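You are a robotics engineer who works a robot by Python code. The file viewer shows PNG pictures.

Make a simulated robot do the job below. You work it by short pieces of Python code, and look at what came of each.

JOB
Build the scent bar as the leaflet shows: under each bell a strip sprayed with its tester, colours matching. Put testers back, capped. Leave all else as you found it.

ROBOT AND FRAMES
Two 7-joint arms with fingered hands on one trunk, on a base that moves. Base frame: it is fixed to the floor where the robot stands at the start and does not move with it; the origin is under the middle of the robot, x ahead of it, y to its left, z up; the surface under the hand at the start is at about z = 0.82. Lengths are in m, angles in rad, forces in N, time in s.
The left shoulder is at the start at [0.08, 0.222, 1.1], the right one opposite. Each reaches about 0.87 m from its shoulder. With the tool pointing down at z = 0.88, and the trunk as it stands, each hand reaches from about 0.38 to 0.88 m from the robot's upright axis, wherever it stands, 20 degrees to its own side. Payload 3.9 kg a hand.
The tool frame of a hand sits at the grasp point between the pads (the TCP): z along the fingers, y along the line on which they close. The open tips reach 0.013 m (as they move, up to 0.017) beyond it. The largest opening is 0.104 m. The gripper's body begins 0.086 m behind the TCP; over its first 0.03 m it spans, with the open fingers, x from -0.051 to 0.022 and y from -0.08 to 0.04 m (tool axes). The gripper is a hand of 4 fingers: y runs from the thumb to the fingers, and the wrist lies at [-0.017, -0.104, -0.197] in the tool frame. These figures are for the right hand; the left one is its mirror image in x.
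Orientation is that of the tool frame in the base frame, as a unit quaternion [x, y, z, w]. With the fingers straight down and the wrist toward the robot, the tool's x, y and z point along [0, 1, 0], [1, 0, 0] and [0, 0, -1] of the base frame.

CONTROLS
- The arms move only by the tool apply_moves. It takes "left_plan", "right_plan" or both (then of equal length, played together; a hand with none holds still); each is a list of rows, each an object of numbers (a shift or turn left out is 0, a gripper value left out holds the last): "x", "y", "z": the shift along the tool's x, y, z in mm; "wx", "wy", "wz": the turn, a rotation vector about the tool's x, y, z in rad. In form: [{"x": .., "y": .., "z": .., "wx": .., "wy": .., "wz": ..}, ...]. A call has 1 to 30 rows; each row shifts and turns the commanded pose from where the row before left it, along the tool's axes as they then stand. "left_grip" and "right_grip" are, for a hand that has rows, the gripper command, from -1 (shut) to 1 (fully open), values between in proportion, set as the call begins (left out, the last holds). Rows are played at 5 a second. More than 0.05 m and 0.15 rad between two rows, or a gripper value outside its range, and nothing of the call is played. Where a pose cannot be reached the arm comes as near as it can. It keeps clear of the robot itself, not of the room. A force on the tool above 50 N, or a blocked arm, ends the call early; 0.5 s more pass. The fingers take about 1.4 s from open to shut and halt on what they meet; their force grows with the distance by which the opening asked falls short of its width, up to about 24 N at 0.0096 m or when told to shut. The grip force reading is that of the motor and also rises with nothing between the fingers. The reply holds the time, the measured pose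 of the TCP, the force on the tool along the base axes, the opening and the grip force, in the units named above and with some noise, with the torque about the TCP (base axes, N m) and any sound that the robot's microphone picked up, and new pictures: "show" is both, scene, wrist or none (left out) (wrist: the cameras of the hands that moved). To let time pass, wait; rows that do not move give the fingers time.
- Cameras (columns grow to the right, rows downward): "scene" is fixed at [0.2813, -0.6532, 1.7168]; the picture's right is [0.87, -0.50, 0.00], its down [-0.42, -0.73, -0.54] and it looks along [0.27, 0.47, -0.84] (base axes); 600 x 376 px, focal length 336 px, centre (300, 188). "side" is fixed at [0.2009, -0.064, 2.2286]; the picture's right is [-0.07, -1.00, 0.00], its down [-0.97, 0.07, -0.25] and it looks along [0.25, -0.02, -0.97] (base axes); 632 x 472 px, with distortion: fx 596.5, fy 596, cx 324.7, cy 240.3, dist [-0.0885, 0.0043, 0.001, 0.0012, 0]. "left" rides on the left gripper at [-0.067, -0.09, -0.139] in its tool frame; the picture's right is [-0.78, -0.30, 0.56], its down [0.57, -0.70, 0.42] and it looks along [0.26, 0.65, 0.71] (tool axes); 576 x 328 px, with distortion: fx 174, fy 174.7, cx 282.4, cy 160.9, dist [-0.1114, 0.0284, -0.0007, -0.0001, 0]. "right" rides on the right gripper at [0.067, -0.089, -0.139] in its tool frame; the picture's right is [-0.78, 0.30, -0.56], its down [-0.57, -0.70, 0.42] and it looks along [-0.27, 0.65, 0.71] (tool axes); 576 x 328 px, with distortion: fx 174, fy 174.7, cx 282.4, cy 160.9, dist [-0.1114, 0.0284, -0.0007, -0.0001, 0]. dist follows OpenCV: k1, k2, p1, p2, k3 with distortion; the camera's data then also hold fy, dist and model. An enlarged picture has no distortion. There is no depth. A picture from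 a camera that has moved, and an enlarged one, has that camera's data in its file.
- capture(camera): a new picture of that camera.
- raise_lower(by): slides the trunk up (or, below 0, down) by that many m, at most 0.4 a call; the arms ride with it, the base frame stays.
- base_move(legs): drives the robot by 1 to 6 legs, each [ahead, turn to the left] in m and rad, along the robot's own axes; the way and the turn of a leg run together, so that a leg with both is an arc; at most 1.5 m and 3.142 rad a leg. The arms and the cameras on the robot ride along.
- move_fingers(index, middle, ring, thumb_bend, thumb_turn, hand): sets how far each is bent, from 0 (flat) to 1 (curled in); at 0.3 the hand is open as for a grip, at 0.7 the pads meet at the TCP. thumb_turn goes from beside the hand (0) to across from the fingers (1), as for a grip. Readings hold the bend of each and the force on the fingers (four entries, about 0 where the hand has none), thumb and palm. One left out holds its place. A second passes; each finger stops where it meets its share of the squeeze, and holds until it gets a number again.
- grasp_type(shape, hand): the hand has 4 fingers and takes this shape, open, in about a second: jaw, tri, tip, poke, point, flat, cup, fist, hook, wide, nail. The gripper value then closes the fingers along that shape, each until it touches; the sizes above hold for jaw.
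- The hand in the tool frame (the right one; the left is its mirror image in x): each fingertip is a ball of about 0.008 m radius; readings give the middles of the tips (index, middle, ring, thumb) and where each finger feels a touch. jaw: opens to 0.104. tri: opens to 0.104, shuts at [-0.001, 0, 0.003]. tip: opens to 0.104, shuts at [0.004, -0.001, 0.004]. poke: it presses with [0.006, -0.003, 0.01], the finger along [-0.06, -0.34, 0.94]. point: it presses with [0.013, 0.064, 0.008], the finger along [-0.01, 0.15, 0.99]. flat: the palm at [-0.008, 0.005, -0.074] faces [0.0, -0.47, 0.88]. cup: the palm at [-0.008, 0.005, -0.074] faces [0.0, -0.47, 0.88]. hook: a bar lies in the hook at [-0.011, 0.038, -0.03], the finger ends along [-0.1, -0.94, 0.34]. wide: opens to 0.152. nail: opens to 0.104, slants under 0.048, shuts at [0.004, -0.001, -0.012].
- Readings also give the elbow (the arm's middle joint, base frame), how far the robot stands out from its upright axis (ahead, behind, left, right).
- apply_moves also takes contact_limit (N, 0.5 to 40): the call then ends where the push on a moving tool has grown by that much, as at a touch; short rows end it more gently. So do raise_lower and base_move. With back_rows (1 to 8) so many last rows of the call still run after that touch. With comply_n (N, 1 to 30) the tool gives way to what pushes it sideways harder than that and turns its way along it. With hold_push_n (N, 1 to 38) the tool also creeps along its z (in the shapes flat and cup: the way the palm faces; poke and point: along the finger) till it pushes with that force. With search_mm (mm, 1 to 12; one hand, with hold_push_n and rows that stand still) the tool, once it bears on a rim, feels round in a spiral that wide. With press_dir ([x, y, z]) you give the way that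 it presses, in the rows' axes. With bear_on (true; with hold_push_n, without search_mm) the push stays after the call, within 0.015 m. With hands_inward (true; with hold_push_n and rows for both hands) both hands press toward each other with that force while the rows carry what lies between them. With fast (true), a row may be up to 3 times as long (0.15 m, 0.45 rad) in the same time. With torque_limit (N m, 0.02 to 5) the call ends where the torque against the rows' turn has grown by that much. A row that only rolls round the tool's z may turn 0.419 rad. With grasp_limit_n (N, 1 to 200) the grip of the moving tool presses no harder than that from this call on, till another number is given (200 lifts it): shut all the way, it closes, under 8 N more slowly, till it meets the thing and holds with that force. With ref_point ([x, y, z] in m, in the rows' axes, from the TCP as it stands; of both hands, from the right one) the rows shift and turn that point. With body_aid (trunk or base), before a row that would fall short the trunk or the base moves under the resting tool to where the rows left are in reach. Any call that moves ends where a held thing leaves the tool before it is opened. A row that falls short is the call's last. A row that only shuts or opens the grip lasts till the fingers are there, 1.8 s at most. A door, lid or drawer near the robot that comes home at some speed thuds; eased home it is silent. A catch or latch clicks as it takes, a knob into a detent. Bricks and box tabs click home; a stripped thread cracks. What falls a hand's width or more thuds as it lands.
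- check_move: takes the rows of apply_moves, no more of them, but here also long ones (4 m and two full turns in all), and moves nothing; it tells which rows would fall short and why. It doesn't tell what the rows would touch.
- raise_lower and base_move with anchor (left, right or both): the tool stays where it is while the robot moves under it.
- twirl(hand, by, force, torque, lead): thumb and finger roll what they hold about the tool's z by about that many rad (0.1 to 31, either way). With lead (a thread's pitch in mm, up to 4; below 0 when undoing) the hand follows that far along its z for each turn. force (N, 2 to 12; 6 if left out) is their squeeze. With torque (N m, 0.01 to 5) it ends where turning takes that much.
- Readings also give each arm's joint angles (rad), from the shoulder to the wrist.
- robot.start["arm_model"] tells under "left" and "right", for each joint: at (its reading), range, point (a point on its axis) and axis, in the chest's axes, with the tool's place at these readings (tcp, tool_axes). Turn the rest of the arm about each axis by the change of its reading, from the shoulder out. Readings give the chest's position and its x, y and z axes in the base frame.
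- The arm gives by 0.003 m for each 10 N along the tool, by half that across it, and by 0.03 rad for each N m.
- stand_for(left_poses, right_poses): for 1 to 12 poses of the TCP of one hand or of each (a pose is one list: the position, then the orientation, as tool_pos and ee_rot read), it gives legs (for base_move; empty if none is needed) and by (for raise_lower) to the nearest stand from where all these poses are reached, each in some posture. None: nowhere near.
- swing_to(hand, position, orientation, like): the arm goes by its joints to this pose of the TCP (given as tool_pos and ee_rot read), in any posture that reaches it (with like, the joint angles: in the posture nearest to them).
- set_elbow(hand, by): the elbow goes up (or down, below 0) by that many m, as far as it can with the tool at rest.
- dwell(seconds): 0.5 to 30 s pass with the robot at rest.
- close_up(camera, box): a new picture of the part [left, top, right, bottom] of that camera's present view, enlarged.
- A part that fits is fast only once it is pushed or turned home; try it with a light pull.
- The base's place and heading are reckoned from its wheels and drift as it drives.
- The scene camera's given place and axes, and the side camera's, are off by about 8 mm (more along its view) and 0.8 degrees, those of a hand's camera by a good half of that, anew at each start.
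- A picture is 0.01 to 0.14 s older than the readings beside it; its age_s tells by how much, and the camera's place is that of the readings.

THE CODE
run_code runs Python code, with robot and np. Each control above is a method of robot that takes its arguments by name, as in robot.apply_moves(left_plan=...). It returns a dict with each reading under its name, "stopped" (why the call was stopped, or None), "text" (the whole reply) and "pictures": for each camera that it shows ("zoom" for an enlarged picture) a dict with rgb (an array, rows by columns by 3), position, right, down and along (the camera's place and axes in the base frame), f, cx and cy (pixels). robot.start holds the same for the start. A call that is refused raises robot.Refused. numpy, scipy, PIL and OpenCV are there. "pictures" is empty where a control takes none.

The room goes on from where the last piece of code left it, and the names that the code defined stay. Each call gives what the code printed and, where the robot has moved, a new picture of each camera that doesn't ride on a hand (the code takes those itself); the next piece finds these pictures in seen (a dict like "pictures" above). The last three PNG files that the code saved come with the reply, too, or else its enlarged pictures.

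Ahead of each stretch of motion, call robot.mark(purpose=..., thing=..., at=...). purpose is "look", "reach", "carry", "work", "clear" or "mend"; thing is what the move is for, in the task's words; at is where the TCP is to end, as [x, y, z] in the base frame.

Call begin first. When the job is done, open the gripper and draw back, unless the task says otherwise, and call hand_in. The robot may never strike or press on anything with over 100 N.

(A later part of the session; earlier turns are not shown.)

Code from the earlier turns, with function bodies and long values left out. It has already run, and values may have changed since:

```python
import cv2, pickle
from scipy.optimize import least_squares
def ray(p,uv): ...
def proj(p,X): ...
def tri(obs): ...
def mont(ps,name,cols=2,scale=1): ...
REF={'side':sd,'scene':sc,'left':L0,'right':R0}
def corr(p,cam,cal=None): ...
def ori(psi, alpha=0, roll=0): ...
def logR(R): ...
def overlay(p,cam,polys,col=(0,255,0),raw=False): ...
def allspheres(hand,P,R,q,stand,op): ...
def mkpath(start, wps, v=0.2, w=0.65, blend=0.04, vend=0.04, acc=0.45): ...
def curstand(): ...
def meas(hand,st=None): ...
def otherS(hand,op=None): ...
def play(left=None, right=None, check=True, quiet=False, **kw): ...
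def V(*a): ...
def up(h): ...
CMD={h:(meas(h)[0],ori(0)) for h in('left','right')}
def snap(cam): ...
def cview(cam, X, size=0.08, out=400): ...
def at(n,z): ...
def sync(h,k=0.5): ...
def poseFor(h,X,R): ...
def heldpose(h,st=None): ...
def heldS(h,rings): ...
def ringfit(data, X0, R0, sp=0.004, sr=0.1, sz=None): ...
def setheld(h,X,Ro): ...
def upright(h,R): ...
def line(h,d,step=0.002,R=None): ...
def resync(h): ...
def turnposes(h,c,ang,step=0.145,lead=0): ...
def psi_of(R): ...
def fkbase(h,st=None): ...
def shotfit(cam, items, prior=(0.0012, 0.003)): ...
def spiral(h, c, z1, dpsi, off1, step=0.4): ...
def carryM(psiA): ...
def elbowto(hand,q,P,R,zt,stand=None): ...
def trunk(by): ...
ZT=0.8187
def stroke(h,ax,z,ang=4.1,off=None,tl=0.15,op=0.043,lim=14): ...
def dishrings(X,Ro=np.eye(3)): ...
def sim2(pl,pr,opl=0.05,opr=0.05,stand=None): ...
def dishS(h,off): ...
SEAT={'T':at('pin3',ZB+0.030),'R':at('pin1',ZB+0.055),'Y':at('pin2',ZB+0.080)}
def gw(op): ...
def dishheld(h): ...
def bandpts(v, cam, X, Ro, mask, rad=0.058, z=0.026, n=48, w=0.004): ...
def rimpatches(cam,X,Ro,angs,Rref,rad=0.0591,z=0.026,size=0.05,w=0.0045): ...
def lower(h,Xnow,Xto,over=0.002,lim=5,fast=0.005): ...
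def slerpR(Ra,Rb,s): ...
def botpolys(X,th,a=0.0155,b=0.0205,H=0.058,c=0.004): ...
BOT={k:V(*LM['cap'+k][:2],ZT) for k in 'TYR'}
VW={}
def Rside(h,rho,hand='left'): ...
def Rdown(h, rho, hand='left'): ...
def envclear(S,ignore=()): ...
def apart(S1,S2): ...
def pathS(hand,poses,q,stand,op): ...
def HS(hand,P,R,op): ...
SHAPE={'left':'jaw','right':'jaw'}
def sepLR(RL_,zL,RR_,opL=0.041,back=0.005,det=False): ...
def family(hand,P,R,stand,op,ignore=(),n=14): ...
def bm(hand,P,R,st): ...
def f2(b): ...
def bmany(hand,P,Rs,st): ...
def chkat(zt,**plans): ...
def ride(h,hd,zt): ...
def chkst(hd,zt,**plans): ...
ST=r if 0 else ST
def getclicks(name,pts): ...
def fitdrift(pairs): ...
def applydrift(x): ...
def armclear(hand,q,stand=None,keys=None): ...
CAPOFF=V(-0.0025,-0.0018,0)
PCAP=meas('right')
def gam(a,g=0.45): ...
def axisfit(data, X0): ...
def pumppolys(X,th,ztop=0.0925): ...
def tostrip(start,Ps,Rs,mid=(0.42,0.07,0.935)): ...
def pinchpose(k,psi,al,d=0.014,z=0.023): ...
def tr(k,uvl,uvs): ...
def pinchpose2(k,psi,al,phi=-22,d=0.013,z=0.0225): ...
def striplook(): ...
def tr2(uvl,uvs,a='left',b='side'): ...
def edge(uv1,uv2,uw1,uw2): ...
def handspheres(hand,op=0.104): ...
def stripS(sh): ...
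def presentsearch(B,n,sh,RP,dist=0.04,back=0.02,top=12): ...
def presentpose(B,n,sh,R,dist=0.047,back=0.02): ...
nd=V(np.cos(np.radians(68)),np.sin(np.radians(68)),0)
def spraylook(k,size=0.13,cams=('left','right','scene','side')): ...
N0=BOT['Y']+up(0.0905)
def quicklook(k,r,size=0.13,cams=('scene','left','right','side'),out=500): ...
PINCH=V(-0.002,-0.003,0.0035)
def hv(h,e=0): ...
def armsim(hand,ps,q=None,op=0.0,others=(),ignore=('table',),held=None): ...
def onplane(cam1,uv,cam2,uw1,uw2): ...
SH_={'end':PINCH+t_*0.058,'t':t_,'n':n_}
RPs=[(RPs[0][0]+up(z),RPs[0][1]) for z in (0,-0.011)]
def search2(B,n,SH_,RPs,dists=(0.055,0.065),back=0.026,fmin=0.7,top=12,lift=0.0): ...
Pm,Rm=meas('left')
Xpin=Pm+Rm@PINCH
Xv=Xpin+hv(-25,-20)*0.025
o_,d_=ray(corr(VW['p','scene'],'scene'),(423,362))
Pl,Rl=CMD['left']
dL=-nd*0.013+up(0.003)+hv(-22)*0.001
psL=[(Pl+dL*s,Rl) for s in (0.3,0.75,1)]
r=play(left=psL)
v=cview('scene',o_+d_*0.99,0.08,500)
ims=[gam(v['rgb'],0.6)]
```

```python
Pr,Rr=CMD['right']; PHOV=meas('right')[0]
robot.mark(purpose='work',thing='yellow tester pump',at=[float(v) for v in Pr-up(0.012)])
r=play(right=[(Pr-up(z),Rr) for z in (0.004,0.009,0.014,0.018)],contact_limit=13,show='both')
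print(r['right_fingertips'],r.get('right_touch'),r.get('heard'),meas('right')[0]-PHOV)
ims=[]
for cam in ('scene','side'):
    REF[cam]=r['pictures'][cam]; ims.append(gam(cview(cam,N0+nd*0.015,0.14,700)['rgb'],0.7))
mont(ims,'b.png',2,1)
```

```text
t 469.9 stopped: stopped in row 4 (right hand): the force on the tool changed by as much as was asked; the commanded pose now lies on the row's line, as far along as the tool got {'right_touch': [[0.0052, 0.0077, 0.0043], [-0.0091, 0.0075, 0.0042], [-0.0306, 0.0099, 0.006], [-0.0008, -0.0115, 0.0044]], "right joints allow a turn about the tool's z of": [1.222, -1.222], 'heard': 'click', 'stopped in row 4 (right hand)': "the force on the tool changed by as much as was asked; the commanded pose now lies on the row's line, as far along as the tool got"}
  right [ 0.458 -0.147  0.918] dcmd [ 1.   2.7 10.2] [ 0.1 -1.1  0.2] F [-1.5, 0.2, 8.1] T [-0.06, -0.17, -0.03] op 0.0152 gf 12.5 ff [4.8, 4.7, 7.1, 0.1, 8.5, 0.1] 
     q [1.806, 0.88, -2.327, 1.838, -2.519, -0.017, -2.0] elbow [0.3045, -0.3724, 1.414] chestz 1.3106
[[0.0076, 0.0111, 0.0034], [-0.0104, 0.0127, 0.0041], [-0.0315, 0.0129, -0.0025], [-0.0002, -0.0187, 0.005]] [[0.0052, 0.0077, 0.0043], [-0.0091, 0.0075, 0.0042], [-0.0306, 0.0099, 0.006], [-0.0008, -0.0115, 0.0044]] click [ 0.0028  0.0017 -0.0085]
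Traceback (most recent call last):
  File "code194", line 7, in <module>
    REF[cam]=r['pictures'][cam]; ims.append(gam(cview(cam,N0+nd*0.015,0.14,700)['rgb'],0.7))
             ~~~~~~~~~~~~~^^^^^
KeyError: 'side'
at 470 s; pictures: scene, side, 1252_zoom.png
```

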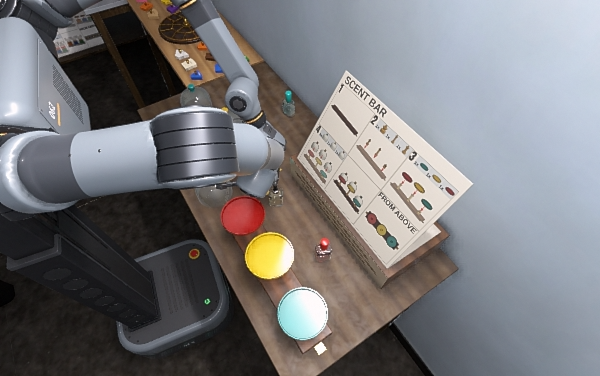

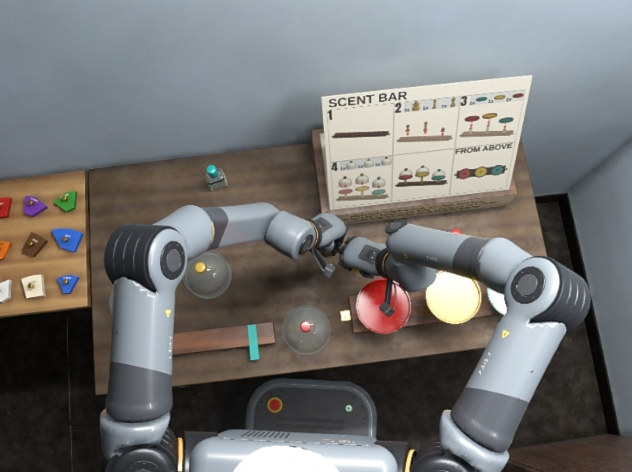

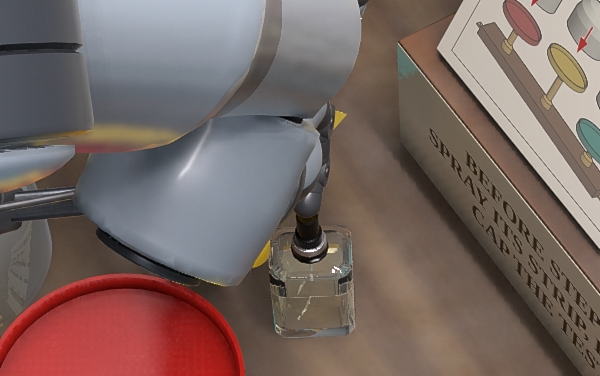

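```python
ims=[gam(cview('scene',N0,0.06,600)['rgb'],0.6),cview('scene',o_+d_*0.99,0.08,600)['rgb'],VW['p','scene']['rgb'].repeat(1,0)]
ims[2]=cv2.resize(ims[2],(600,600))
mont(ims,'b.png',3,1)
print(r['text'])
```

```text
t: 469.9
left_tool_pos: [0.4941, -0.0914, 0.9357]
left_ee_rot: [0.91, 0.396, -0.104, -0.065]
left_ft_force: [-0.1, 0.2, 0.3]
left_torque: [-0.02, -0.01, 0.02]
left_opening: 0.0
left_gripper_force: 2.7
left_shape: tip
left_bend: [0.7, 0.97, 0.99, 0.7, 1.0]
left_finger forces: [0.0, 0.0, 0.0, 0.0, 0.0, 0.1]
left_fingertips: [[-0.0064, 0.0023, 0.0034], [0.0114, -0.0037, -0.0519], [0.0294, -0.0057, -0.0598], [0.0029, -0.0081, 0.0035]]
left_joint angles: [1.92, 0.45, -2.475, 1.599, -0.438, 0.07, 3.03]
left_elbow: [0.3889, 0.1727, 1.4228]
right_tool_pos: [0.458, -0.147, 0.918]
right_ee_rot: [0.299, 0.954, 0.004, 0.009]
right_ft_force: [-1.5, 0.2, 8.1]
right_torque: [-0.06, -0.17, -0.03]
right_opening: 0.0152
right_gripper_force: 12.5
right_shape: fingers
right_bend: [0.67, 0.66, 0.68, 0.67, 1.0]
right_finger forces: [4.8, 4.7, 7.1, 0.1, 8.5, 0.1]
right_fingertips: [[0.0076, 0.0111, 0.0034], [-0.0104, 0.0127, 0.0041], [-0.0315, 0.0129, -0.0025], [-0.0002, -0.0187, 0.005]]
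right_touch: [[0.0052, 0.0077, 0.0043], [-0.0091, 0.0075, 0.0042], [-0.0306, 0.0099, 0.006], [-0.0008, -0.0115, 0.0044]]
right_joint angles: [1.806, 0.88, -2.327, 1.838, -2.519, -0.017, -2.0]
right_elbow: [0.3045, -0.3724, 1.414]
right joints allow a turn about the tool's z of: [1.222, -1.222]
trunk travel left (down, up): [-0.765, 0.175]
robot x, y, heading: [0.0018, 0.0019, -0.108]
stands out: [0.577, 0.235, 0.288, 0.414]
chest position: [-0.0002, -0.0004, 1.3106]
chest axes: [[0.994, -0.1092, 0.0008], [0.1092, 0.994, 0.0], [-0.0008, 0.0001, 1.0]]
heard: click
stopped in row 4 (right hand): the force on the tool changed by as much as was asked; the commanded pose now lies on the row's line, as far along as the tool got
at 470 s; pictures: b.png
```

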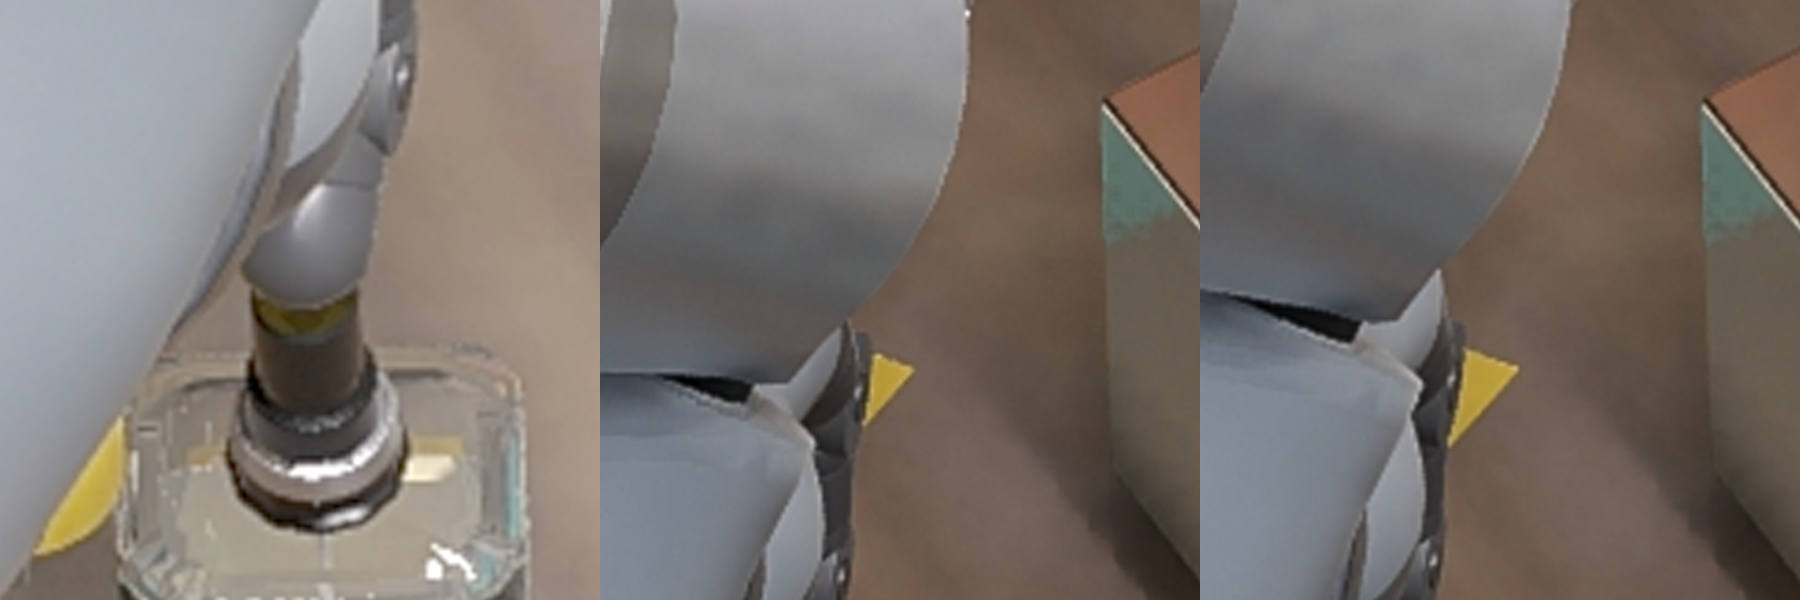

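```python
vA=cview('scene',N0,0.06,600)
Pn,Rn=CMD['right']
Pc=V(Pr[0],Pr[1],meas('right')[0][2]-0.003); CMD['right']=(Pc,Rn)
r=play(right=[(Pc-up(z),Rn) for z in (0.003,0.006,0.009)],contact_limit=9)
print(r['right_fingertips'],r.get('right_touch'),r.get('heard'),meas('right')[0]-PHOV)
vB=cview('scene',N0,0.06,600)
mont([gam(vA['rgb'],0.6),gam(vB['rgb'],0.6)],'b.png',2,1)
```

```text
t 470.9 stopped: None {'right_touch': [[0.0053, 0.0066, 0.0038], [-0.0095, 0.0082, 0.0032], [-0.031, 0.0091, 0.0038], [-0.0003, -0.0112, 0.0043]], "right joints allow a turn about the tool's z of": [1.222, -1.222]}
  right [ 0.4575 -0.1473  0.9131] dcmd [0.5 2.4 7.1] [-0.1 -1.1  0.2] F [-0.8, 1.6, 12.9] T [-0.16, -0.42, 0.06] op 0.0148 gf 15.6 ff [4.8, 4.8, 13.6, 0.0, 8.5, 0.1] 
     q [1.791, 0.869, -2.321, 1.824, -2.519, -0.012, -2.002] elbow [0.3039, -0.3722, 1.4091] chestz 1.3117
[[0.0076, 0.0111, 0.0034], [-0.0104, 0.0127, 0.0041], [-0.0313, 0.012, -0.0043], [-0.0002, -0.0187, 0.005]] [[0.0053, 0.0066, 0.0038], [-0.0095, 0.0082, 0.0032], [-0.031, 0.0091, 0.0038], [-0.0003, -0.0112, 0.0043]] None [ 0.0023  0.0014 -0.0134]
at 471 s; pictures: scene, side, b.png
```

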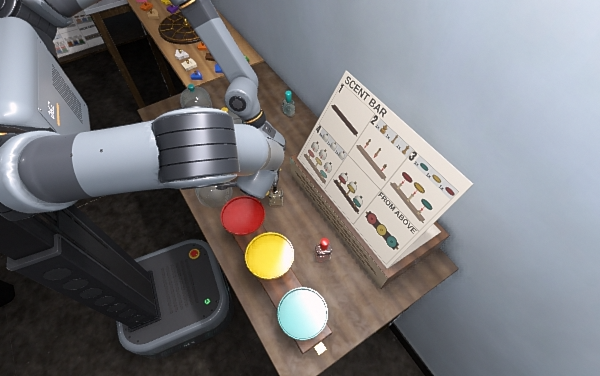

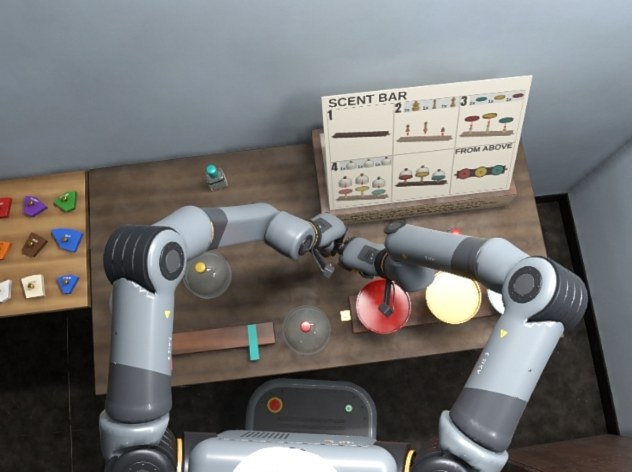

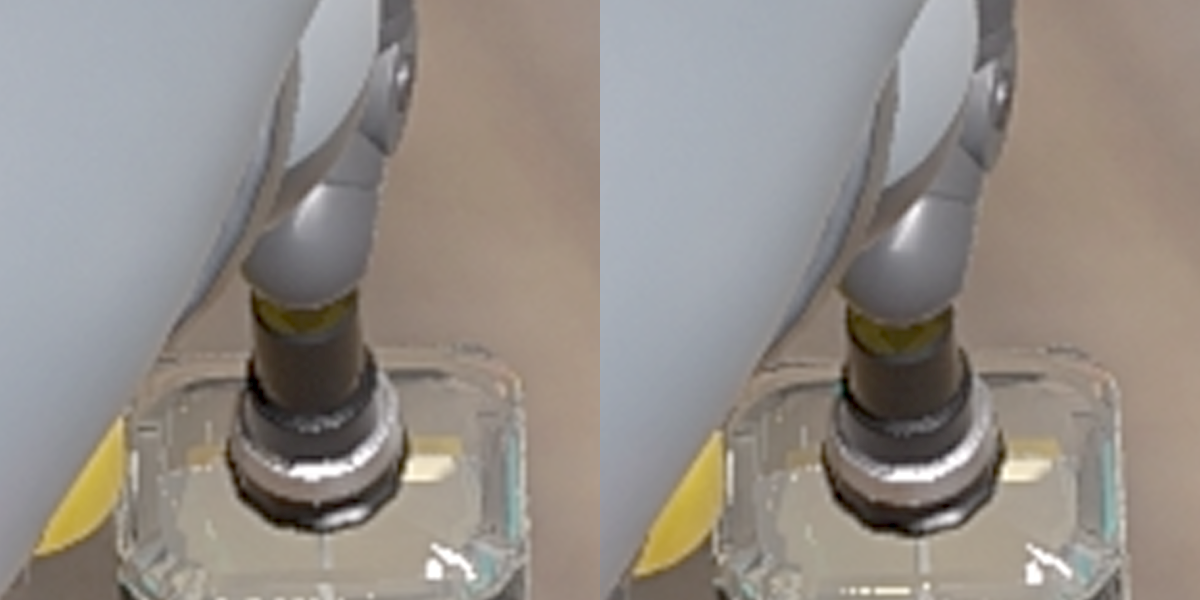

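```python
Ph_=V(Pr[0],Pr[1],Pr[2]); Pl,Rl=CMD['left']
r=play(right=[(Ph_-up(0.008),Rr),(Ph_,Rr),(Ph_,Rr)],left=[(Pl-up(0.002),Rl),(Pl-up(0.004),Rl),(Pl-up(0.004),Rl)])
print(r.get('heard'))
r=play(right=[(Ph_-up(z),Rr) for z in (0.007,0.015,0.021,0.021)],show='both')
print(r['right_fingertips'],r.get('heard'),meas('right')[0]-PHOV)
vB=cview('scene',N0+nd*0.03,0.12,700)
r=play(right=[(Ph_-up(z),Rr) for z in (0.012,0.002,-0.006)])
print(r.get('heard'))
mont([gam(vB['rgb'],0.7),gam(cview('scene',N0+nd*0.03,0.12,700)['rgb'],0.7)],'b.png',2,1)
```

```text
t 472.6 stopped: None {'right_touch': [[0.0044, 0.0069, 0.004], [-0.0088, 0.0077, 0.0043], None, [0.0002, -0.0105, 0.0038]], "left joints allow a turn about the tool's z of": [1.92, 0.0], "right joints allow a turn about the tool's z of": [1.396, -1.222]}
  left [ 0.4949 -0.0914  0.9321] dcmd [0.4 0.4 0.2] [ 0.  -0.2 -0.1] F [-0.7, -0.2, 0.3] T [0.01, 0.01, 0.0] op 0.0 gf 2.6 ff [0.1, 0.1, 0.1, 0.1, 0.0, 0.0] 
     q [1.909, 0.449, -2.475, 1.593, -0.438, 0.065, 3.025] elbow [0.3934, 0.1757, 1.4175] chestz 1.3116
  right [ 0.4568 -0.1486  0.9272] dcmd [-0.2  1.1  1.4] [ 0.   0.1 -0. ] F [0.1, 0.2, -0.2] T [0.0, 0.0, 0.0] op 0.0148 gf 9.0 ff [4.7, 4.6, 0.0, 0.0, 8.4, 0.1] 
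     q [1.861, 0.86, -2.37, 1.847, -2.498, -0.044, -1.969] elbow [0.3006, -0.3644, 1.429] chestz 1.3116
None
t 473.8 stopped: None {'right_touch': [[0.0051, 0.007, 0.0046], [-0.0085, 0.0077, 0.0038], None, [-0.0005, -0.0116, 0.004]], "right joints allow a turn about the tool's z of": [1.222, -1.222]}
  right [ 0.4559 -0.1487  0.9036] dcmd [-1.1  1.  -1.2] [ 0.   0.1 -0. ] F [0.1, 0.2, -0.5] T [0.04, 0.0, -0.01] op 0.0148 gf 9.1 ff [4.9, 4.6, 0.1, 0.0, 8.5, 0.0] 
     q [1.775, 0.855, -2.327, 1.806, -2.517, -0.026, -1.995] elbow [0.3074, -0.3685, 1.4048] chestz 1.3116
[[0.0076, 0.0111, 0.0034], [-0.0104, 0.0127, 0.0041], [-0.0319, 0.0287, 0.0008], [0.0001, -0.0172, 0.004]] None [ 0.0007  0.     -0.0229]
t 474.7 stopped: None {'right_touch': [[0.0052, 0.0067, 0.0042], [-0.009, 0.0078, 0.0034], None, [0.0008, -0.0112, 0.0036]], "right joints allow a turn about the tool's z of": [1.396, -1.222]}
  right [ 0.4569 -0.15    0.9324] dcmd [-0.1 -0.3  0.6] [ 0.1 -0.  -0. ] F [-0.2, 0.1, 0.0] T [0.0, -0.02, 0.0] op 0.0148 gf 9.3 ff [4.7, 4.7, 0.1, 0.0, 8.4, 0.0] 
     q [1.883, 0.86, -2.381, 1.854, -2.491, -0.051, -1.962] elbow [0.302, -0.3581, 1.4332] chestz 1.3116
None
at 475 s; pictures: scene, side, b.png
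```

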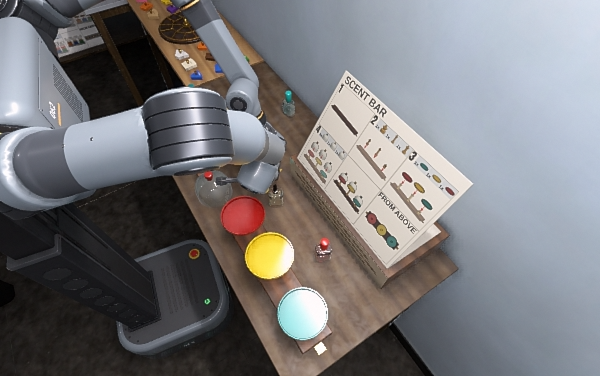

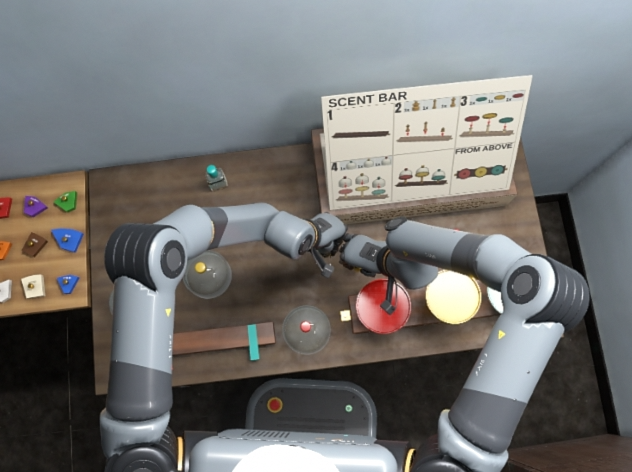

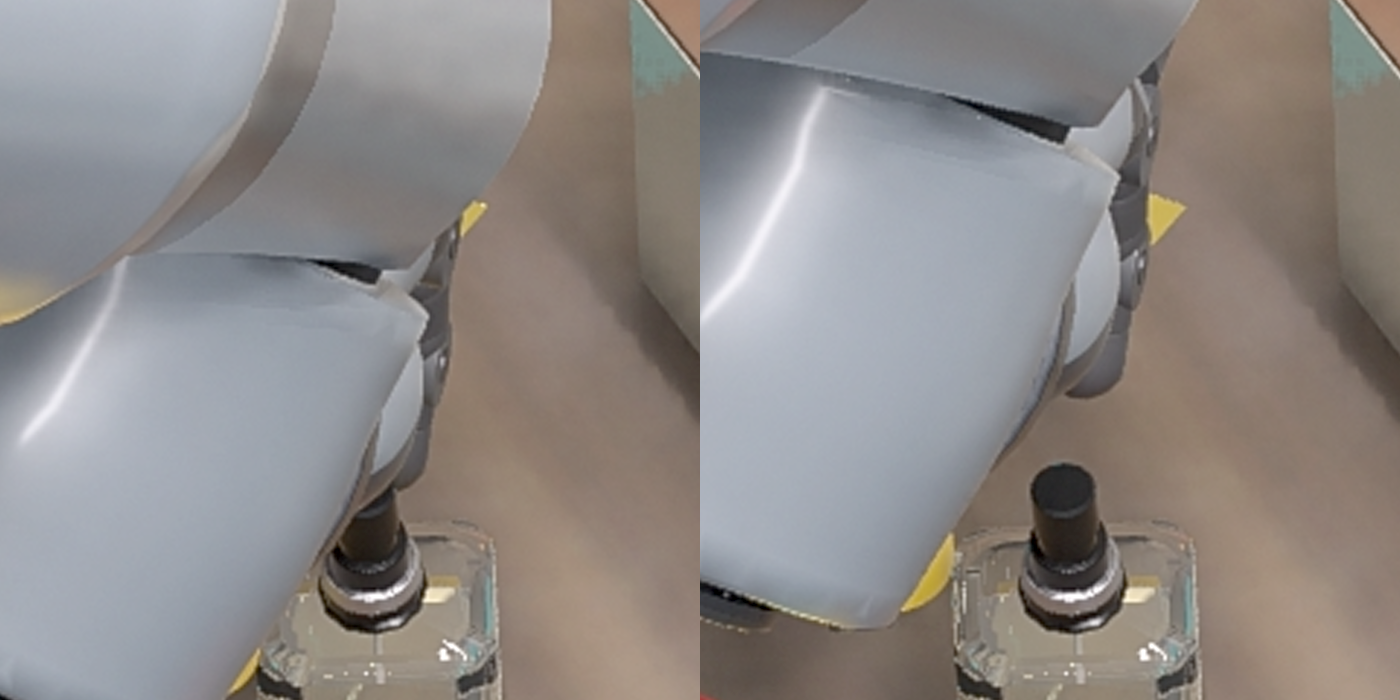

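```python
print(ST['right_fingertips'],ST['right_bend'])
Pl,Rl=CMD['left']; Pr,Rr=CMD['right']
RL2=ori(-62,0,-8); Xp2=Pl+Rl@PINCH+V(0.0,0.035,0.012)
psL=mkpath(CMD['left'],[(Pl+V(0.003,0.022,0.004),slerpR(Rl,RL2,0.3)),(Xp2-RL2@PINCH,RL2)],blend=0.01)
RR2=ori(22,0,0)
psR=mkpath(CMD['right'],[(Pr+V(0,-0.002,0.02),Rr),(V(0.462,-0.165,0.965),RR2)],blend=0.01)
sim2(psL,psR,0.0,0.015)
print(armsim('left',psL)[:4],armsim('right',psR,op=0.015)[:4])
robot.mark(purpose='carry',thing='yellow strip',at=[float(v) for v in SEAT['Y']+up(0.03)])
r=play(left=psL,right=psR,show='wrist')
print(r['left_fingertips'],r['right_fingertips'])
Pm,Rm=meas('left'); Xpin=Pm+Rm@PINCH; Xv=Xpin+Rm@V(0.55,0.62,0.56)*0.028
ims=[]
for cam,s in (('right',0.09),('scene',0.12),('side',0.12)):
    if cam in r['pictures']: REF[cam]=r['pictures'][cam]
    v=cview(cam,Xv,s,660); VW['p',cam]=v; ims.append(gam(v['rgb'],0.7))
mont(ims,'b.png',3,1)
```

```text
[[0.0076, 0.0111, 0.0034], [-0.0104, 0.0127, 0.0041], [-0.0319, 0.0287, 0.0008], [0.0001, -0.0172, 0.004]] [0.67, 0.66, 0.55, 0.66, 1.0]
arms apart 0.012 at row 0
((np.float64(0.04718030724784393), 'capY'), 9, np.float64(0.03864118730328947), np.float64(5.97278205953845e-05)) ((np.float64(0.021484978258530026), 'capY'), 9, np.float64(0.14814599437537534), np.float64(0.00018544371594561343))
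t 476.5 stopped: None {'right_touch': [[0.0049, 0.0064, 0.0045], [-0.0094, 0.008, 0.0034], None, [0.0007, -0.0112, 0.0043]], "left joints allow a turn about the tool's z of": [6.283, -1.396], "right joints allow a turn about the tool's z of": [5.76, -1.745]}
  left [ 0.4942 -0.0574  0.9443] dcmd [ 0.4  0.2 -0.3] [-0.2 -0.1  0.1] F [-0.2, -0.1, 0.6] T [0.0, -0.04, -0.03] op 0.0 gf 2.8 ff [0.1, 0.0, 0.1, 0.1, 0.0, 0.1] 
     q [1.606, 0.836, -2.187, 1.705, -0.517, 0.073, 2.363] elbow [0.3855, 0.2997, 1.3602] chestz 1.3117
  right [ 0.4611 -0.1647  0.9646] dcmd [-0.9  0.3 -0.4] [ 0.1  0.1 -0.2] F [-0.9, -0.5, -0.3] T [0.03, -0.01, 0.02] op 0.0148 gf 8.8 ff [4.8, 4.7, 0.0, 0.1, 8.5, 0.1] 
     q [1.772, 1.107, -2.131, 2.056, -2.405, 0.494, -1.749] elbow [0.2638, -0.4219, 1.4169] chestz 1.3117
[[-0.0064, 0.0023, 0.0034], [0.0114, -0.0037, -0.0519], [0.0294, -0.0057, -0.0598], [0.0029, -0.0081, 0.0035]] [[0.0076, 0.0111, 0.0034], [-0.0104, 0.0127, 0.0041], [-0.0319, 0.0287, 0.0008], [0.0001, -0.0172, 0.004]]
at 476 s; pictures: scene, side, b.png
```

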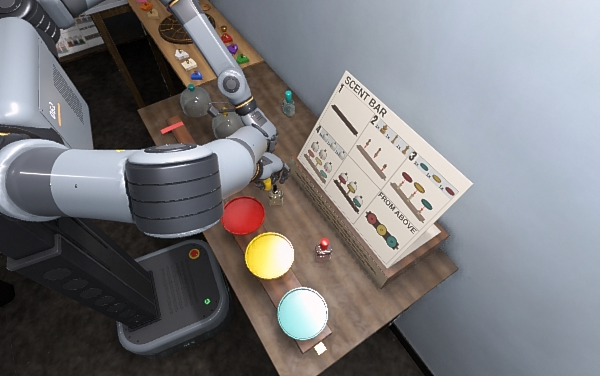

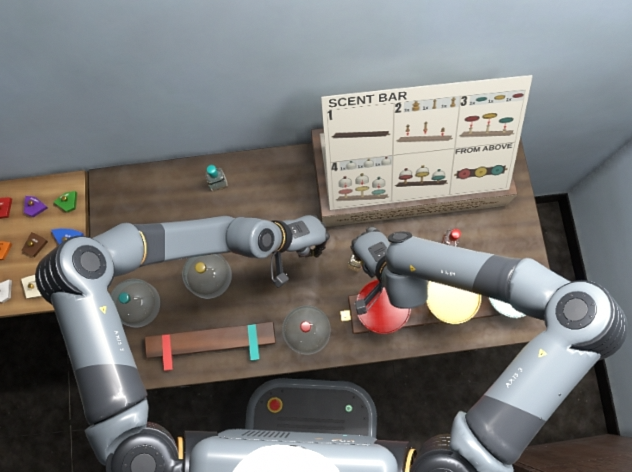

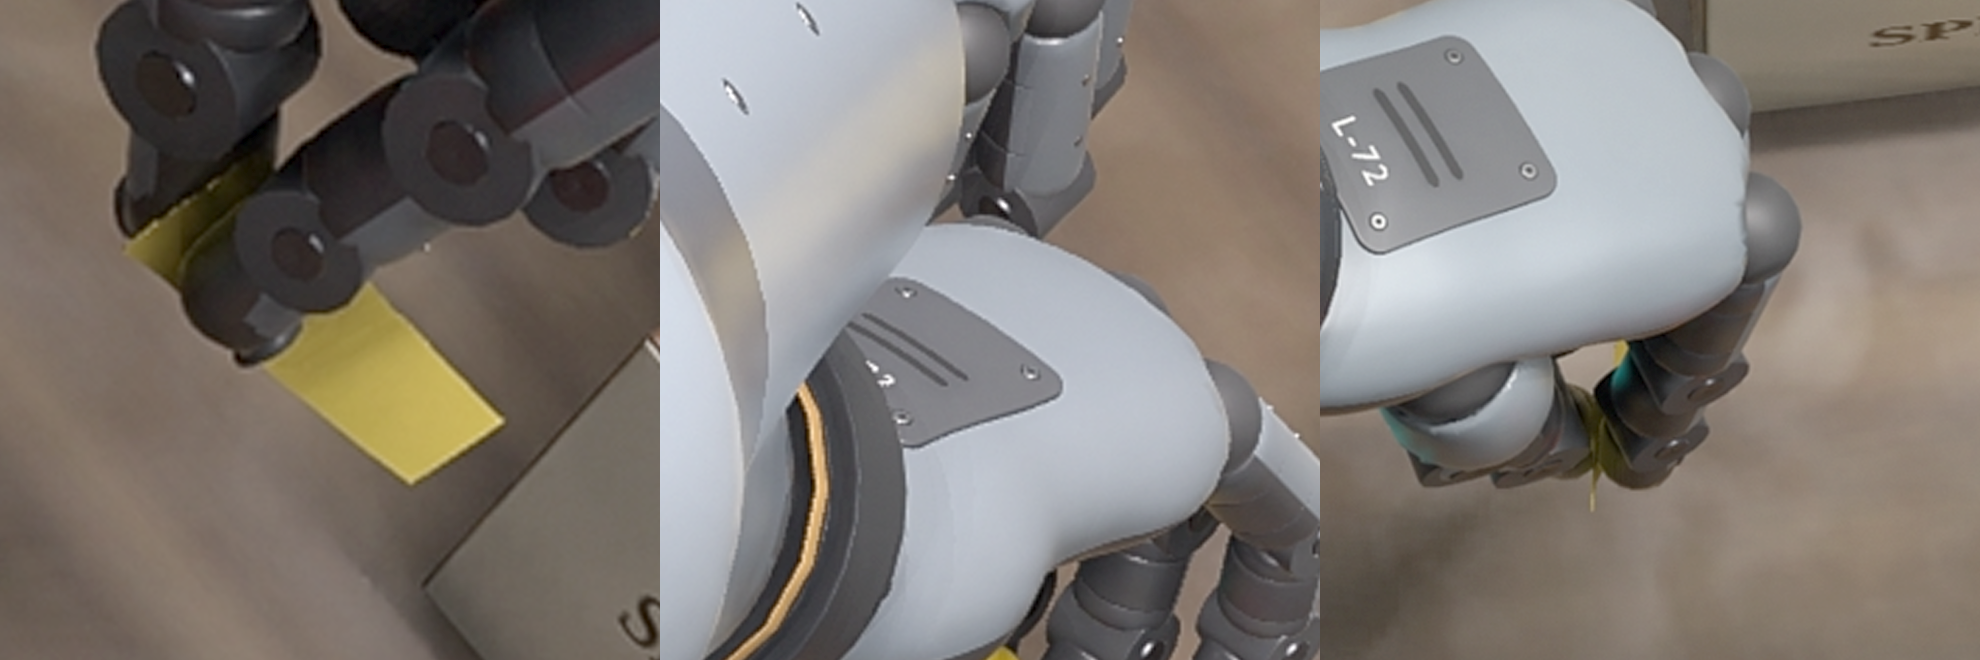

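```python
q=corr(VW['p','right'],'right')
print(proj(q,Pm+Rm@V(0.031,0.043,0.034)),proj(q,Xpin))
def stripfit(q,uvU,uvL,uvU2,uvL2,Xpin,L0=0.062,W0=0.0178):
    # planar rectangle: end corners U,L; a further point on each long edge; centre line passes near the pinch
    rays=[ray(q,uv) for uv in (uvU,uvL,uvU2,uvL2)]
    def res(x):
        U,L,U2,L2=[o+d*t for (o,d),t in zip(rays,x)]
        t1=(U-U2)/np.linalg.norm(U-U2); t2=(L-L2)/np.linalg.norm(L-L2); w=U-L; E=(U+L)/2
        return np.concatenate([[(np.linalg.norm(w)-W0)/0.0004,(w@t1)/0.0005,(w@t2)/0.0005],(t1-t2)/0.03,[(np.linalg.norm(E-Xpin)-L0)/0.004],np.cross(E-Xpin,t1)/0.006])
    best_=None
    d0=np.linalg.norm(Xpin-q['position'])
    for a in (-0.03,0,0.03):
        for b in (-0.01,0.01):
            s=least_squares(res,[d0+a+b,d0+a-b,d0+b,d0-b],x_scale=0.001)
            U,L,U2,L2=[o+d*t for (o,d),t in zip(rays,s.x)]
            if best_ is None or s.cost<best_[0]: best_=(s.cost,U,L,U2,L2)
    return best_
c_,U,L,U2,L2=stripfit(q,(505,421),(411,485),(372,282),(266,362),Xpin)
E=(U+L)/2; t=(U-U2)/np.linalg.norm(U-U2)+(L-L2)/np.linalg.norm(L-L2); t/=np.linalg.norm(t); n=np.cross(t,U-L); n/=np.linalg.norm(n)
print(c_,U,L,'len',np.linalg.norm(E-Xpin),'t',t,'n',n,'tool U',Rm.T@(U-Pm),Rm.T@t,Rm.T@n)
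```

```text
[483.8255 437.6404] [225.5561 232.1233]
0.19443213833423986 [ 0.5394 -0.0835  0.9104] [ 0.5285 -0.082   0.8966] len 0.0633328046735815 t [ 0.6878 -0.4176 -0.5937] n [-0.3745 -0.9048  0.2025] tool U [0.0321 0.0442 0.0299] [0.4891 0.6897 0.534 ] [-0.7769  0.6228 -0.0928]
at 476 s; pictures: none, as the robot has not moved
```

```python
SH_={'end':Rm.T@(E-Pm),'t':Rm.T@t,'n':Rm.T@n}
def presentpose(B,n,sh,R,dist=0.047,back=0.02):
    nd=V(np.cos(np.radians(n)),np.sin(np.radians(n)),0); Xt=V(B[0],B[1],ZT+0.0865)+nd*dist
    return Xt-R@(sh['end']-sh['t']*back),R
AXR=PCAP[0]+PCAP[1]@CAPOFF; print(AXR)
RINGC=V(-0.0295,0.0045,0)   # where the shut ring fingertip bears
Rr=ori(48,0,0); Pr=V(0.4887,-0.1562,0.926)-Rr@RINGC
SHAPE['right']='jaw'
psR=mkpath(CMD['right'],[(Pr+up(0.022),Rr),(Pr,Rr)],blend=0.01)
we,wo,m,err,qR_=armsim('right',psR,op=0.012,ignore=('table','capY')); print(we,m,err)
S_=allspheres('right',Pr,Rr,qR_,curstand(),0.012); RPs=[(S_[0]+up(z),S_[1]) for z in (0,-0.016)]
Pl,Rl=CMD['left']
for psi,al,ro in [(-50,-5,-5),(-55,0,0),(-60,5,0),(-55,5,5),(-50,10,10),(-65,10,5)]:
    R=ori(psi,al,ro)
    for dist in (0.058,0.066):
        P,_=presentpose(BOT['Y'],68,SH_,R,dist,0.022)
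        ps=mkpath(CMD['left'],[(P,R)]); we,wo,m,err,_=armsim('left',ps,others=RPs)
        print(psi,al,ro,dist,'facing %.2f'%abs((R@SH_['n'])@nd),'env %.3f %s other %.3f margin %.2f'%(*we,wo,m),np.round(R@SH_['t'],2),np.round(P,3))
```

```text
[ 0.4895 -0.1562  0.9087]
(np.float64(0.03232395166525351), 'dishR') 0.22877737045973356 2.586818448492671e-05
-50 -5 -5 0.058 facing 0.98 env 0.036 capY other -0.016 margin 0.10 [ 0.75 -0.21 -0.63] [ 0.481 -0.093  0.934]
-50 -5 -5 0.066 facing 0.98 env 0.042 capY other -0.012 margin 0.11 [ 0.75 -0.21 -0.63] [ 0.484 -0.086  0.934]
-55 0 0 0.058 facing 0.99 env 0.037 capY other -0.025 margin 0.10 [ 0.8  -0.28 -0.53] [ 0.478 -0.091  0.931]
-55 0 0 0.066 facing 0.99 env 0.043 capY other -0.017 margin 0.10 [ 0.8  -0.28 -0.53] [ 0.481 -0.083  0.931]
-60 5 0 0.058 facing 0.99 env 0.041 capY other -0.018 margin 0.22 [ 0.79 -0.39 -0.47] [ 0.478 -0.086  0.928]
-60 5 0 0.066 facing 0.99 env 0.047 capY other -0.013 margin 0.23 [ 0.79 -0.39 -0.47] [ 0.481 -0.079  0.928]
-55 5 5 0.058 facing 0.99 env 0.036 capY other -0.025 margin 0.07 [ 0.85 -0.3  -0.43] [ 0.476 -0.09   0.927]
-55 5 5 0.066 facing 0.99 env 0.042 capY other -0.022 margin 0.07 [ 0.85 -0.3  -0.43] [ 0.479 -0.083  0.927]
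-50 10 10 0.058 facing 0.99 env 0.033 capY other -0.022 margin 0.04 [ 0.92 -0.24 -0.31] [ 0.472 -0.092  0.923]
-50 10 10 0.066 facing 0.99 env 0.039 capY other -0.023 margin 0.04 [ 0.92 -0.24 -0.31] [ 0.475 -0.085  0.923]
-65 10 5 0.058 facing 0.99 env 0.043 capY other -0.021 margin 0.29 [ 0.8  -0.48 -0.36] [ 0.477 -0.083  0.924]
-65 10 5 0.066 facing 0.99 env 0.049 capY other -0.016 margin 0.30 [ 0.8  -0.48 -0.36] [ 0.48  -0.075  0.924]
at 476 s; pictures: none, as the robot has not moved
```

```python
def jointsearch(B,n,SH_,AX,psiRs=(35,50,65),dists=(0.05,0.058,0.066),back=0.022,top=10,qR0=None):
    nd=hv(n); Pl,Rl=CMD['left']; cands=[]; RS={}
    for pr in psiRs:
        Rr=ori(pr,0,0); Pr=V(AX[0],AX[1],0.926)-Rr@RINGC
        S_=HS('right',Pr,Rr,0.012); RS[pr]=(np.vstack([S_[0],S_[0]-up(0.016)]),np.r_[S_[1],S_[1]])
    SS=stripS(SH_)
    for psi in range(-130,10,10):
        for al in range(-20,61,10):
            for ro in range(-50,51,10):
                R=ori(psi,al,ro); f=abs((R@SH_['n'])@nd)
                if f<0.8: continue
                for dist in dists:
                    P,_=presentpose(B,n,SH_,R,dist,back)
                    if ((P+R@PINCH)-B)@nd<dist-0.01: continue
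                    S=HS('left',P,R,0.0); S=(np.vstack([S[0],P+SS[0]@R.T]),np.r_[S[1],SS[1]]); e,k=envclear(S)
                    if e<0.012: continue
                    for pr in psiRs:
                        a=apart(S,RS[pr])
                        if a>0.004: cands.append([min(a,0.012)+0.02*f-0.003*np.linalg.norm(logR(R@Rl.T))-0.4*(dist-0.05),psi,al,ro,dist,pr,round(f,2),round(a,3),P,R])
    cands.sort(key=lambda o:-o[0]); out=[]
    for c in cands[:40]:
        we,wo,m,err,q=armsim('left',mkpath(CMD['left'],[(c[-2]+nd*0.015+up(0.01),c[-1]),(c[-2],c[-1])]))
        if err<0.002 and we[0]>0.012:
            out.append(c); 
            if len(out)<=top: print(c[1:6],'f',c[6],'apart',c[7],'env %.3f %s m %.2f'%(*we,m),np.round(c[-1]@SH_['t'],2),np.round(c[-2],3))
    return out
out=jointsearch(BOT['Y'],68,SH_,V(0.4887,-0.1562,0))
```

```text
[-70, 40, 20, 0.05, 35] f 0.91 apart 0.01 env 0.015 bellR m 0.40 [ 0.72 -0.67  0.2 ] [ 0.476 -0.081  0.902]
[-70, 40, 10, 0.05, 35] f 0.88 apart 0.009 env 0.026 bellY m 0.42 [ 0.75 -0.66  0.12] [ 0.475 -0.081  0.905]
[-70, 40, 20, 0.058, 35] f 0.91 apart 0.015 env 0.019 bellR m 0.40 [ 0.72 -0.67  0.2 ] [ 0.479 -0.074  0.902]
[-70, 20, -20, 0.058, 65] f 0.83 apart 0.013 env 0.055 capY m 0.46 [ 0.63 -0.65 -0.42] [ 0.486 -0.075  0.926]
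[-70, 10, -30, 0.058, 65] f 0.83 apart 0.014 env 0.048 lbox m 0.46 [ 0.47 -0.65 -0.6 ] [ 0.493 -0.075  0.932]
[-70, 40, 10, 0.058, 35] f 0.88 apart 0.013 env 0.022 bellY m 0.42 [ 0.75 -0.66  0.12] [ 0.478 -0.074  0.905]
[-60, -10, -40, 0.058, 65] f 0.86 apart 0.012 env 0.028 leaflet m 0.42 [ 0.26 -0.53 -0.81] [ 0.502 -0.081  0.939]
[-60, 10, -30, 0.058, 65] f 0.82 apart 0.013 env 0.052 lbox m 0.44 [ 0.58 -0.56 -0.6 ] [ 0.488 -0.078  0.932]
[-50, -10, -40, 0.058, 65] f 0.83 apart 0.013 env 0.035 lbox m 0.42 [ 0.35 -0.48 -0.81] [ 0.498 -0.082  0.939]
[-80, 10, -30, 0.058, 65] f 0.81 apart 0.016 env 0.045 lbox m 0.45 [ 0.35 -0.72 -0.6 ] [ 0.498 -0.073  0.932]
at 476 s; pictures: none, as the robot has not moved
```

```python
R=ori(-70,38,6); P,_=presentpose(BOT['Y'],68,SH_,R,0.054,0.024)
Rr=ori(36,0,0); Pr=V(0.4887,-0.1562,0.9275)-Rr@RINGC
sync('left',0.6); sync('right',0.6)
psR=mkpath(CMD['right'],[(Pr+up(0.022),Rr),(Pr,Rr)],blend=0.01)
psL=mkpath(CMD['left'],[(P+nd*0.018+up(0.012),slerpR(CMD['left'][1],R,0.85)),(P,R)],blend=0.01)
sim2(psL,psR,0.0,0.012); print(armsim('left',psL)[:4],armsim('right',psR,op=0.012,ignore=('table','capY'))[:4])
robot.mark(purpose='reach',thing='yellow tester pump',at=[float(v) for v in Pr])
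r=play(left=psL,right=psR,right_grip=-1,show='wrist')
print(r['left_fingertips'],r['right_fingertips'])
quicklook('Y',r,size=0.13)
```

```text
arms apart 0.005 at row 3
((np.float64(0.027750062042466654), 'bellY'), 9, np.float64(0.4255502454953075), np.float64(0.00011202504925120442)) ((np.float64(0.03480000000000006), 'botY'), 9, np.float64(0.3686221512338066), np.float64(0.0001404387378086316))
t 478.5 stopped: None {'right_touch': [[0.0052, 0.0086, 0.0032], [-0.0094, 0.0095, 0.004], None, [-0.0013, -0.0097, 0.0039]], "left joints allow a turn about the tool's z of": [4.887, -2.094], "right joints allow a turn about the tool's z of": [6.283, -1.571]}
  left [ 0.4785 -0.0793  0.9064] dcmd [ 0.2 -0.4 -1.4] [-0.1  0.2  0.2] F [-0.6, -0.4, 1.0] T [-0.02, 0.04, 0.01] op 0.0 gf 2.6 ff [0.1, 0.1, 0.1, 0.0, 0.0, 0.0] 
     q [0.159, 0.614, -0.833, 1.587, -0.894, 0.328, 1.241] elbow [0.1751, 0.3534, 1.0692] chestz 1.3121
  right [ 0.4681 -0.1338  0.9285] dcmd [0.4 1.2 1. ] [-0.1 -0.5 -0. ] F [-0.3, 0.4, 0.5] T [0.02, 0.0, -0.02] op 0.0091 gf 8.9 ff [6.2, 5.1, 0.0, 0.0, 10.3, 0.0] 
     q [1.712, 0.955, -2.145, 1.918, -2.447, 0.321, -1.871] elbow [0.2946, -0.3925, 1.3983] chestz 1.3121
[[-0.0073, 0.0012, 0.0041], [0.0114, -0.0037, -0.0519], [0.0294, -0.0057, -0.0598], [0.0029, -0.0081, 0.0035]] [[0.008, 0.0116, 0.0033], [-0.0109, 0.0141, 0.0052], [-0.0302, 0.006, 0.0016], [-0.0007, -0.0159, 0.0023]]
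at 478 s; pictures: scene, side, b.png
```

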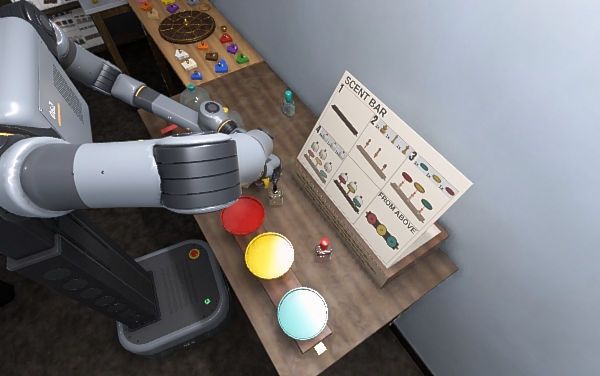

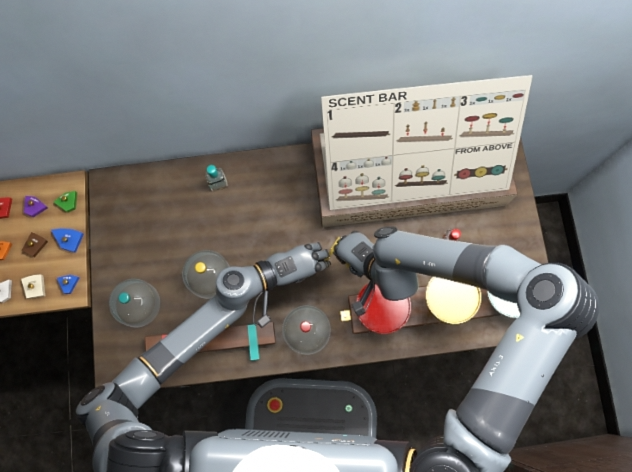

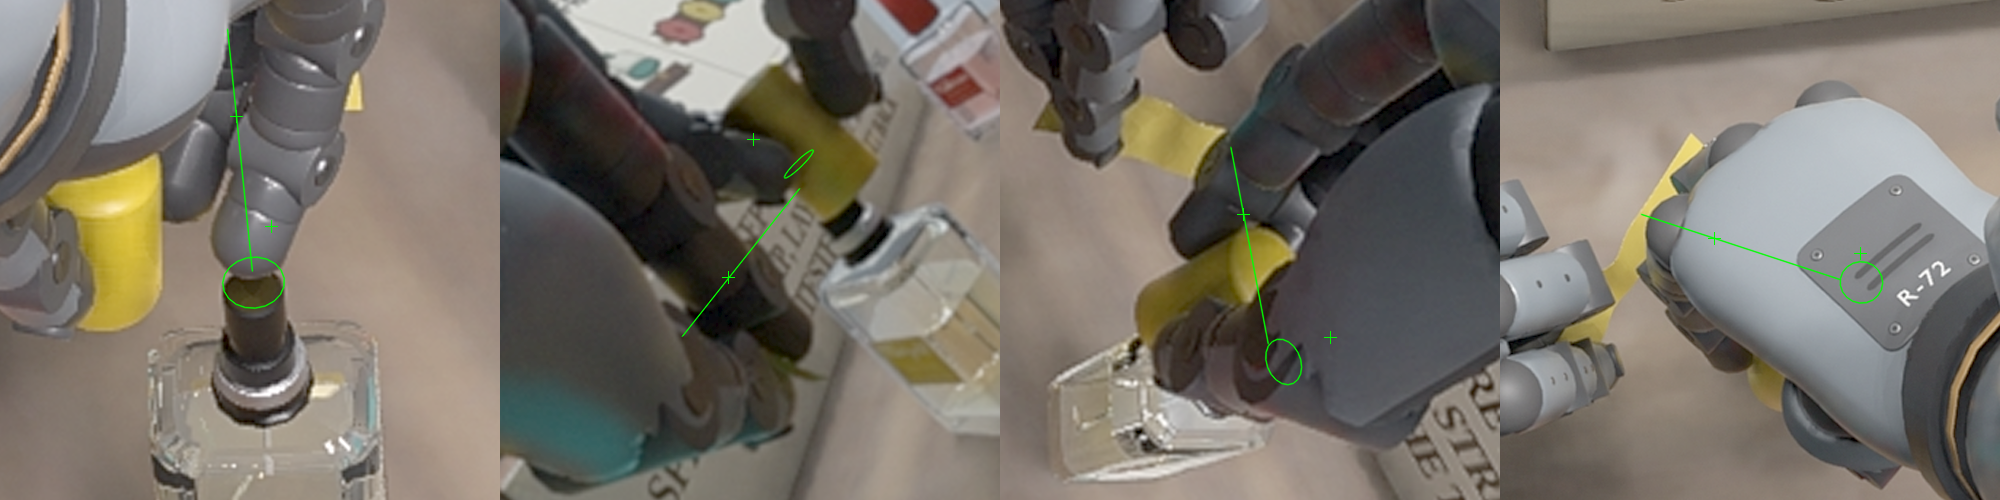

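```python
Pm,Rm=meas('left'); w=np.cross(SH_['n'],SH_['t'])
for b in (-0.009,0.009):
    X=Pm+Rm@(SH_['end']+w*b); print(np.round(X,4),'scene',np.round(proj(corr(VW['p','scene'],'scene'),X)),'side',np.round(proj(corr(VW['p','side'],'side'),X)))
for uv in [(190,134),(205,148)]:
    X,e=tri([(corr(VW['p','scene'],'scene'),(362,110)),(corr(VW['p','side'],'side'),uv)]); print(X,e)
print('pinch',Pm+Rm@PINCH)
Prc,Rrc=CMD['right']; Xb=Prc+Rrc@RINGC+hv(247)*0.0025
for pr in [36,44,52]:
    Rr=ori(pr,0,0); Pr=Xb-Rr@RINGC
    print(pr,[round(float(apart(otherS('right',0.0),HS('right',Pr-up(z),Rr,0.012))),3) for z in (0,0.018)])
```

```text
[ 0.5228 -0.1241  0.8968] scene [359. 131.] side [229. 167.]
[ 0.5265 -0.1183  0.9134] scene [359.  48.] side [208. 139.]
[ 0.5311 -0.1144  0.8888] [np.float64(0.0030981322256783206), np.float64(0.0030981322256784143)]
[ 0.5276 -0.118   0.894 ] [np.float64(0.001252150467788859), np.float64(0.0012521504677886408)]
pinch [ 0.477  -0.0796  0.9016]
36 [0.009, 0.007]
44 [0.005, 0.003]
52 [0.003, 0.002]
at 478 s; pictures: none, as the robot has not moved
```

```python
Rr=Rrc; Pr=Xb-Rr@RINGC; PHOV=meas('right')[0]
before={c:VW['p',c] for c in ('right','side')}
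robot.mark(purpose='work',thing='yellow tester pump',at=[float(v) for v in Pr-up(0.018)])
r=play(right=[(Pr-up(0.001),Rr),(Pr-up(0.002),Rr),(Pr-up(0.013),Rr),(Pr-up(0.0235),Rr)],show='both')
print(r['right_fingertips'],r.get('right_touch'),r.get('heard'),meas('right')[0]-PHOV)
r1=r
quicklook('Y',r,size=0.13)
mont([r1['pictures']['scene']['rgb'],r1['pictures']['right']['rgb']],'a.png',2,1.5) if r1['pictures']['scene']['rgb'].shape==r1['pictures']['right']['rgb'].shape else mont([r1['pictures']['right']['rgb']],'a.png',1,2)
```

```text
t 479.7 stopped: None {'right_touch': [[0.0051, 0.007, 0.0039], [-0.0086, 0.0075, 0.0041], [-0.0261, -0.0027, 0.0043], [0.0, -0.0107, 0.003]], "right joints allow a turn about the tool's z of": [6.283, -1.571], 'heard': 'click'}
  right [ 0.4711 -0.1347  0.914 ] dcmd [ 4.4  2.6 10. ] [-0.7 -1.4  0.1] F [3.7, 0.1, 19.6] T [-0.42, -0.25, 0.08] op 0.0094 gf 8.8 ff [6.3, 5.4, 19.3, 0.0, 10.4, 0.1] 
     q [1.637, 0.948, -2.1, 1.892, -2.515, 0.346, -1.866] elbow [0.2952, -0.3991, 1.3787] chestz 1.3129
[[0.008, 0.0116, 0.0033], [-0.0111, 0.0129, 0.0043], [-0.0293, -0.0005, -0.0039], [-0.0004, -0.0169, 0.0029]] [[0.0051, 0.007, 0.0039], [-0.0086, 0.0075, 0.0041], [-0.0261, -0.0027, 0.0043], [0.0, -0.0107, 0.003]] click [ 0.003  -0.0009 -0.0145]
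at 480 s; pictures: scene, side, b.png, a.png
```

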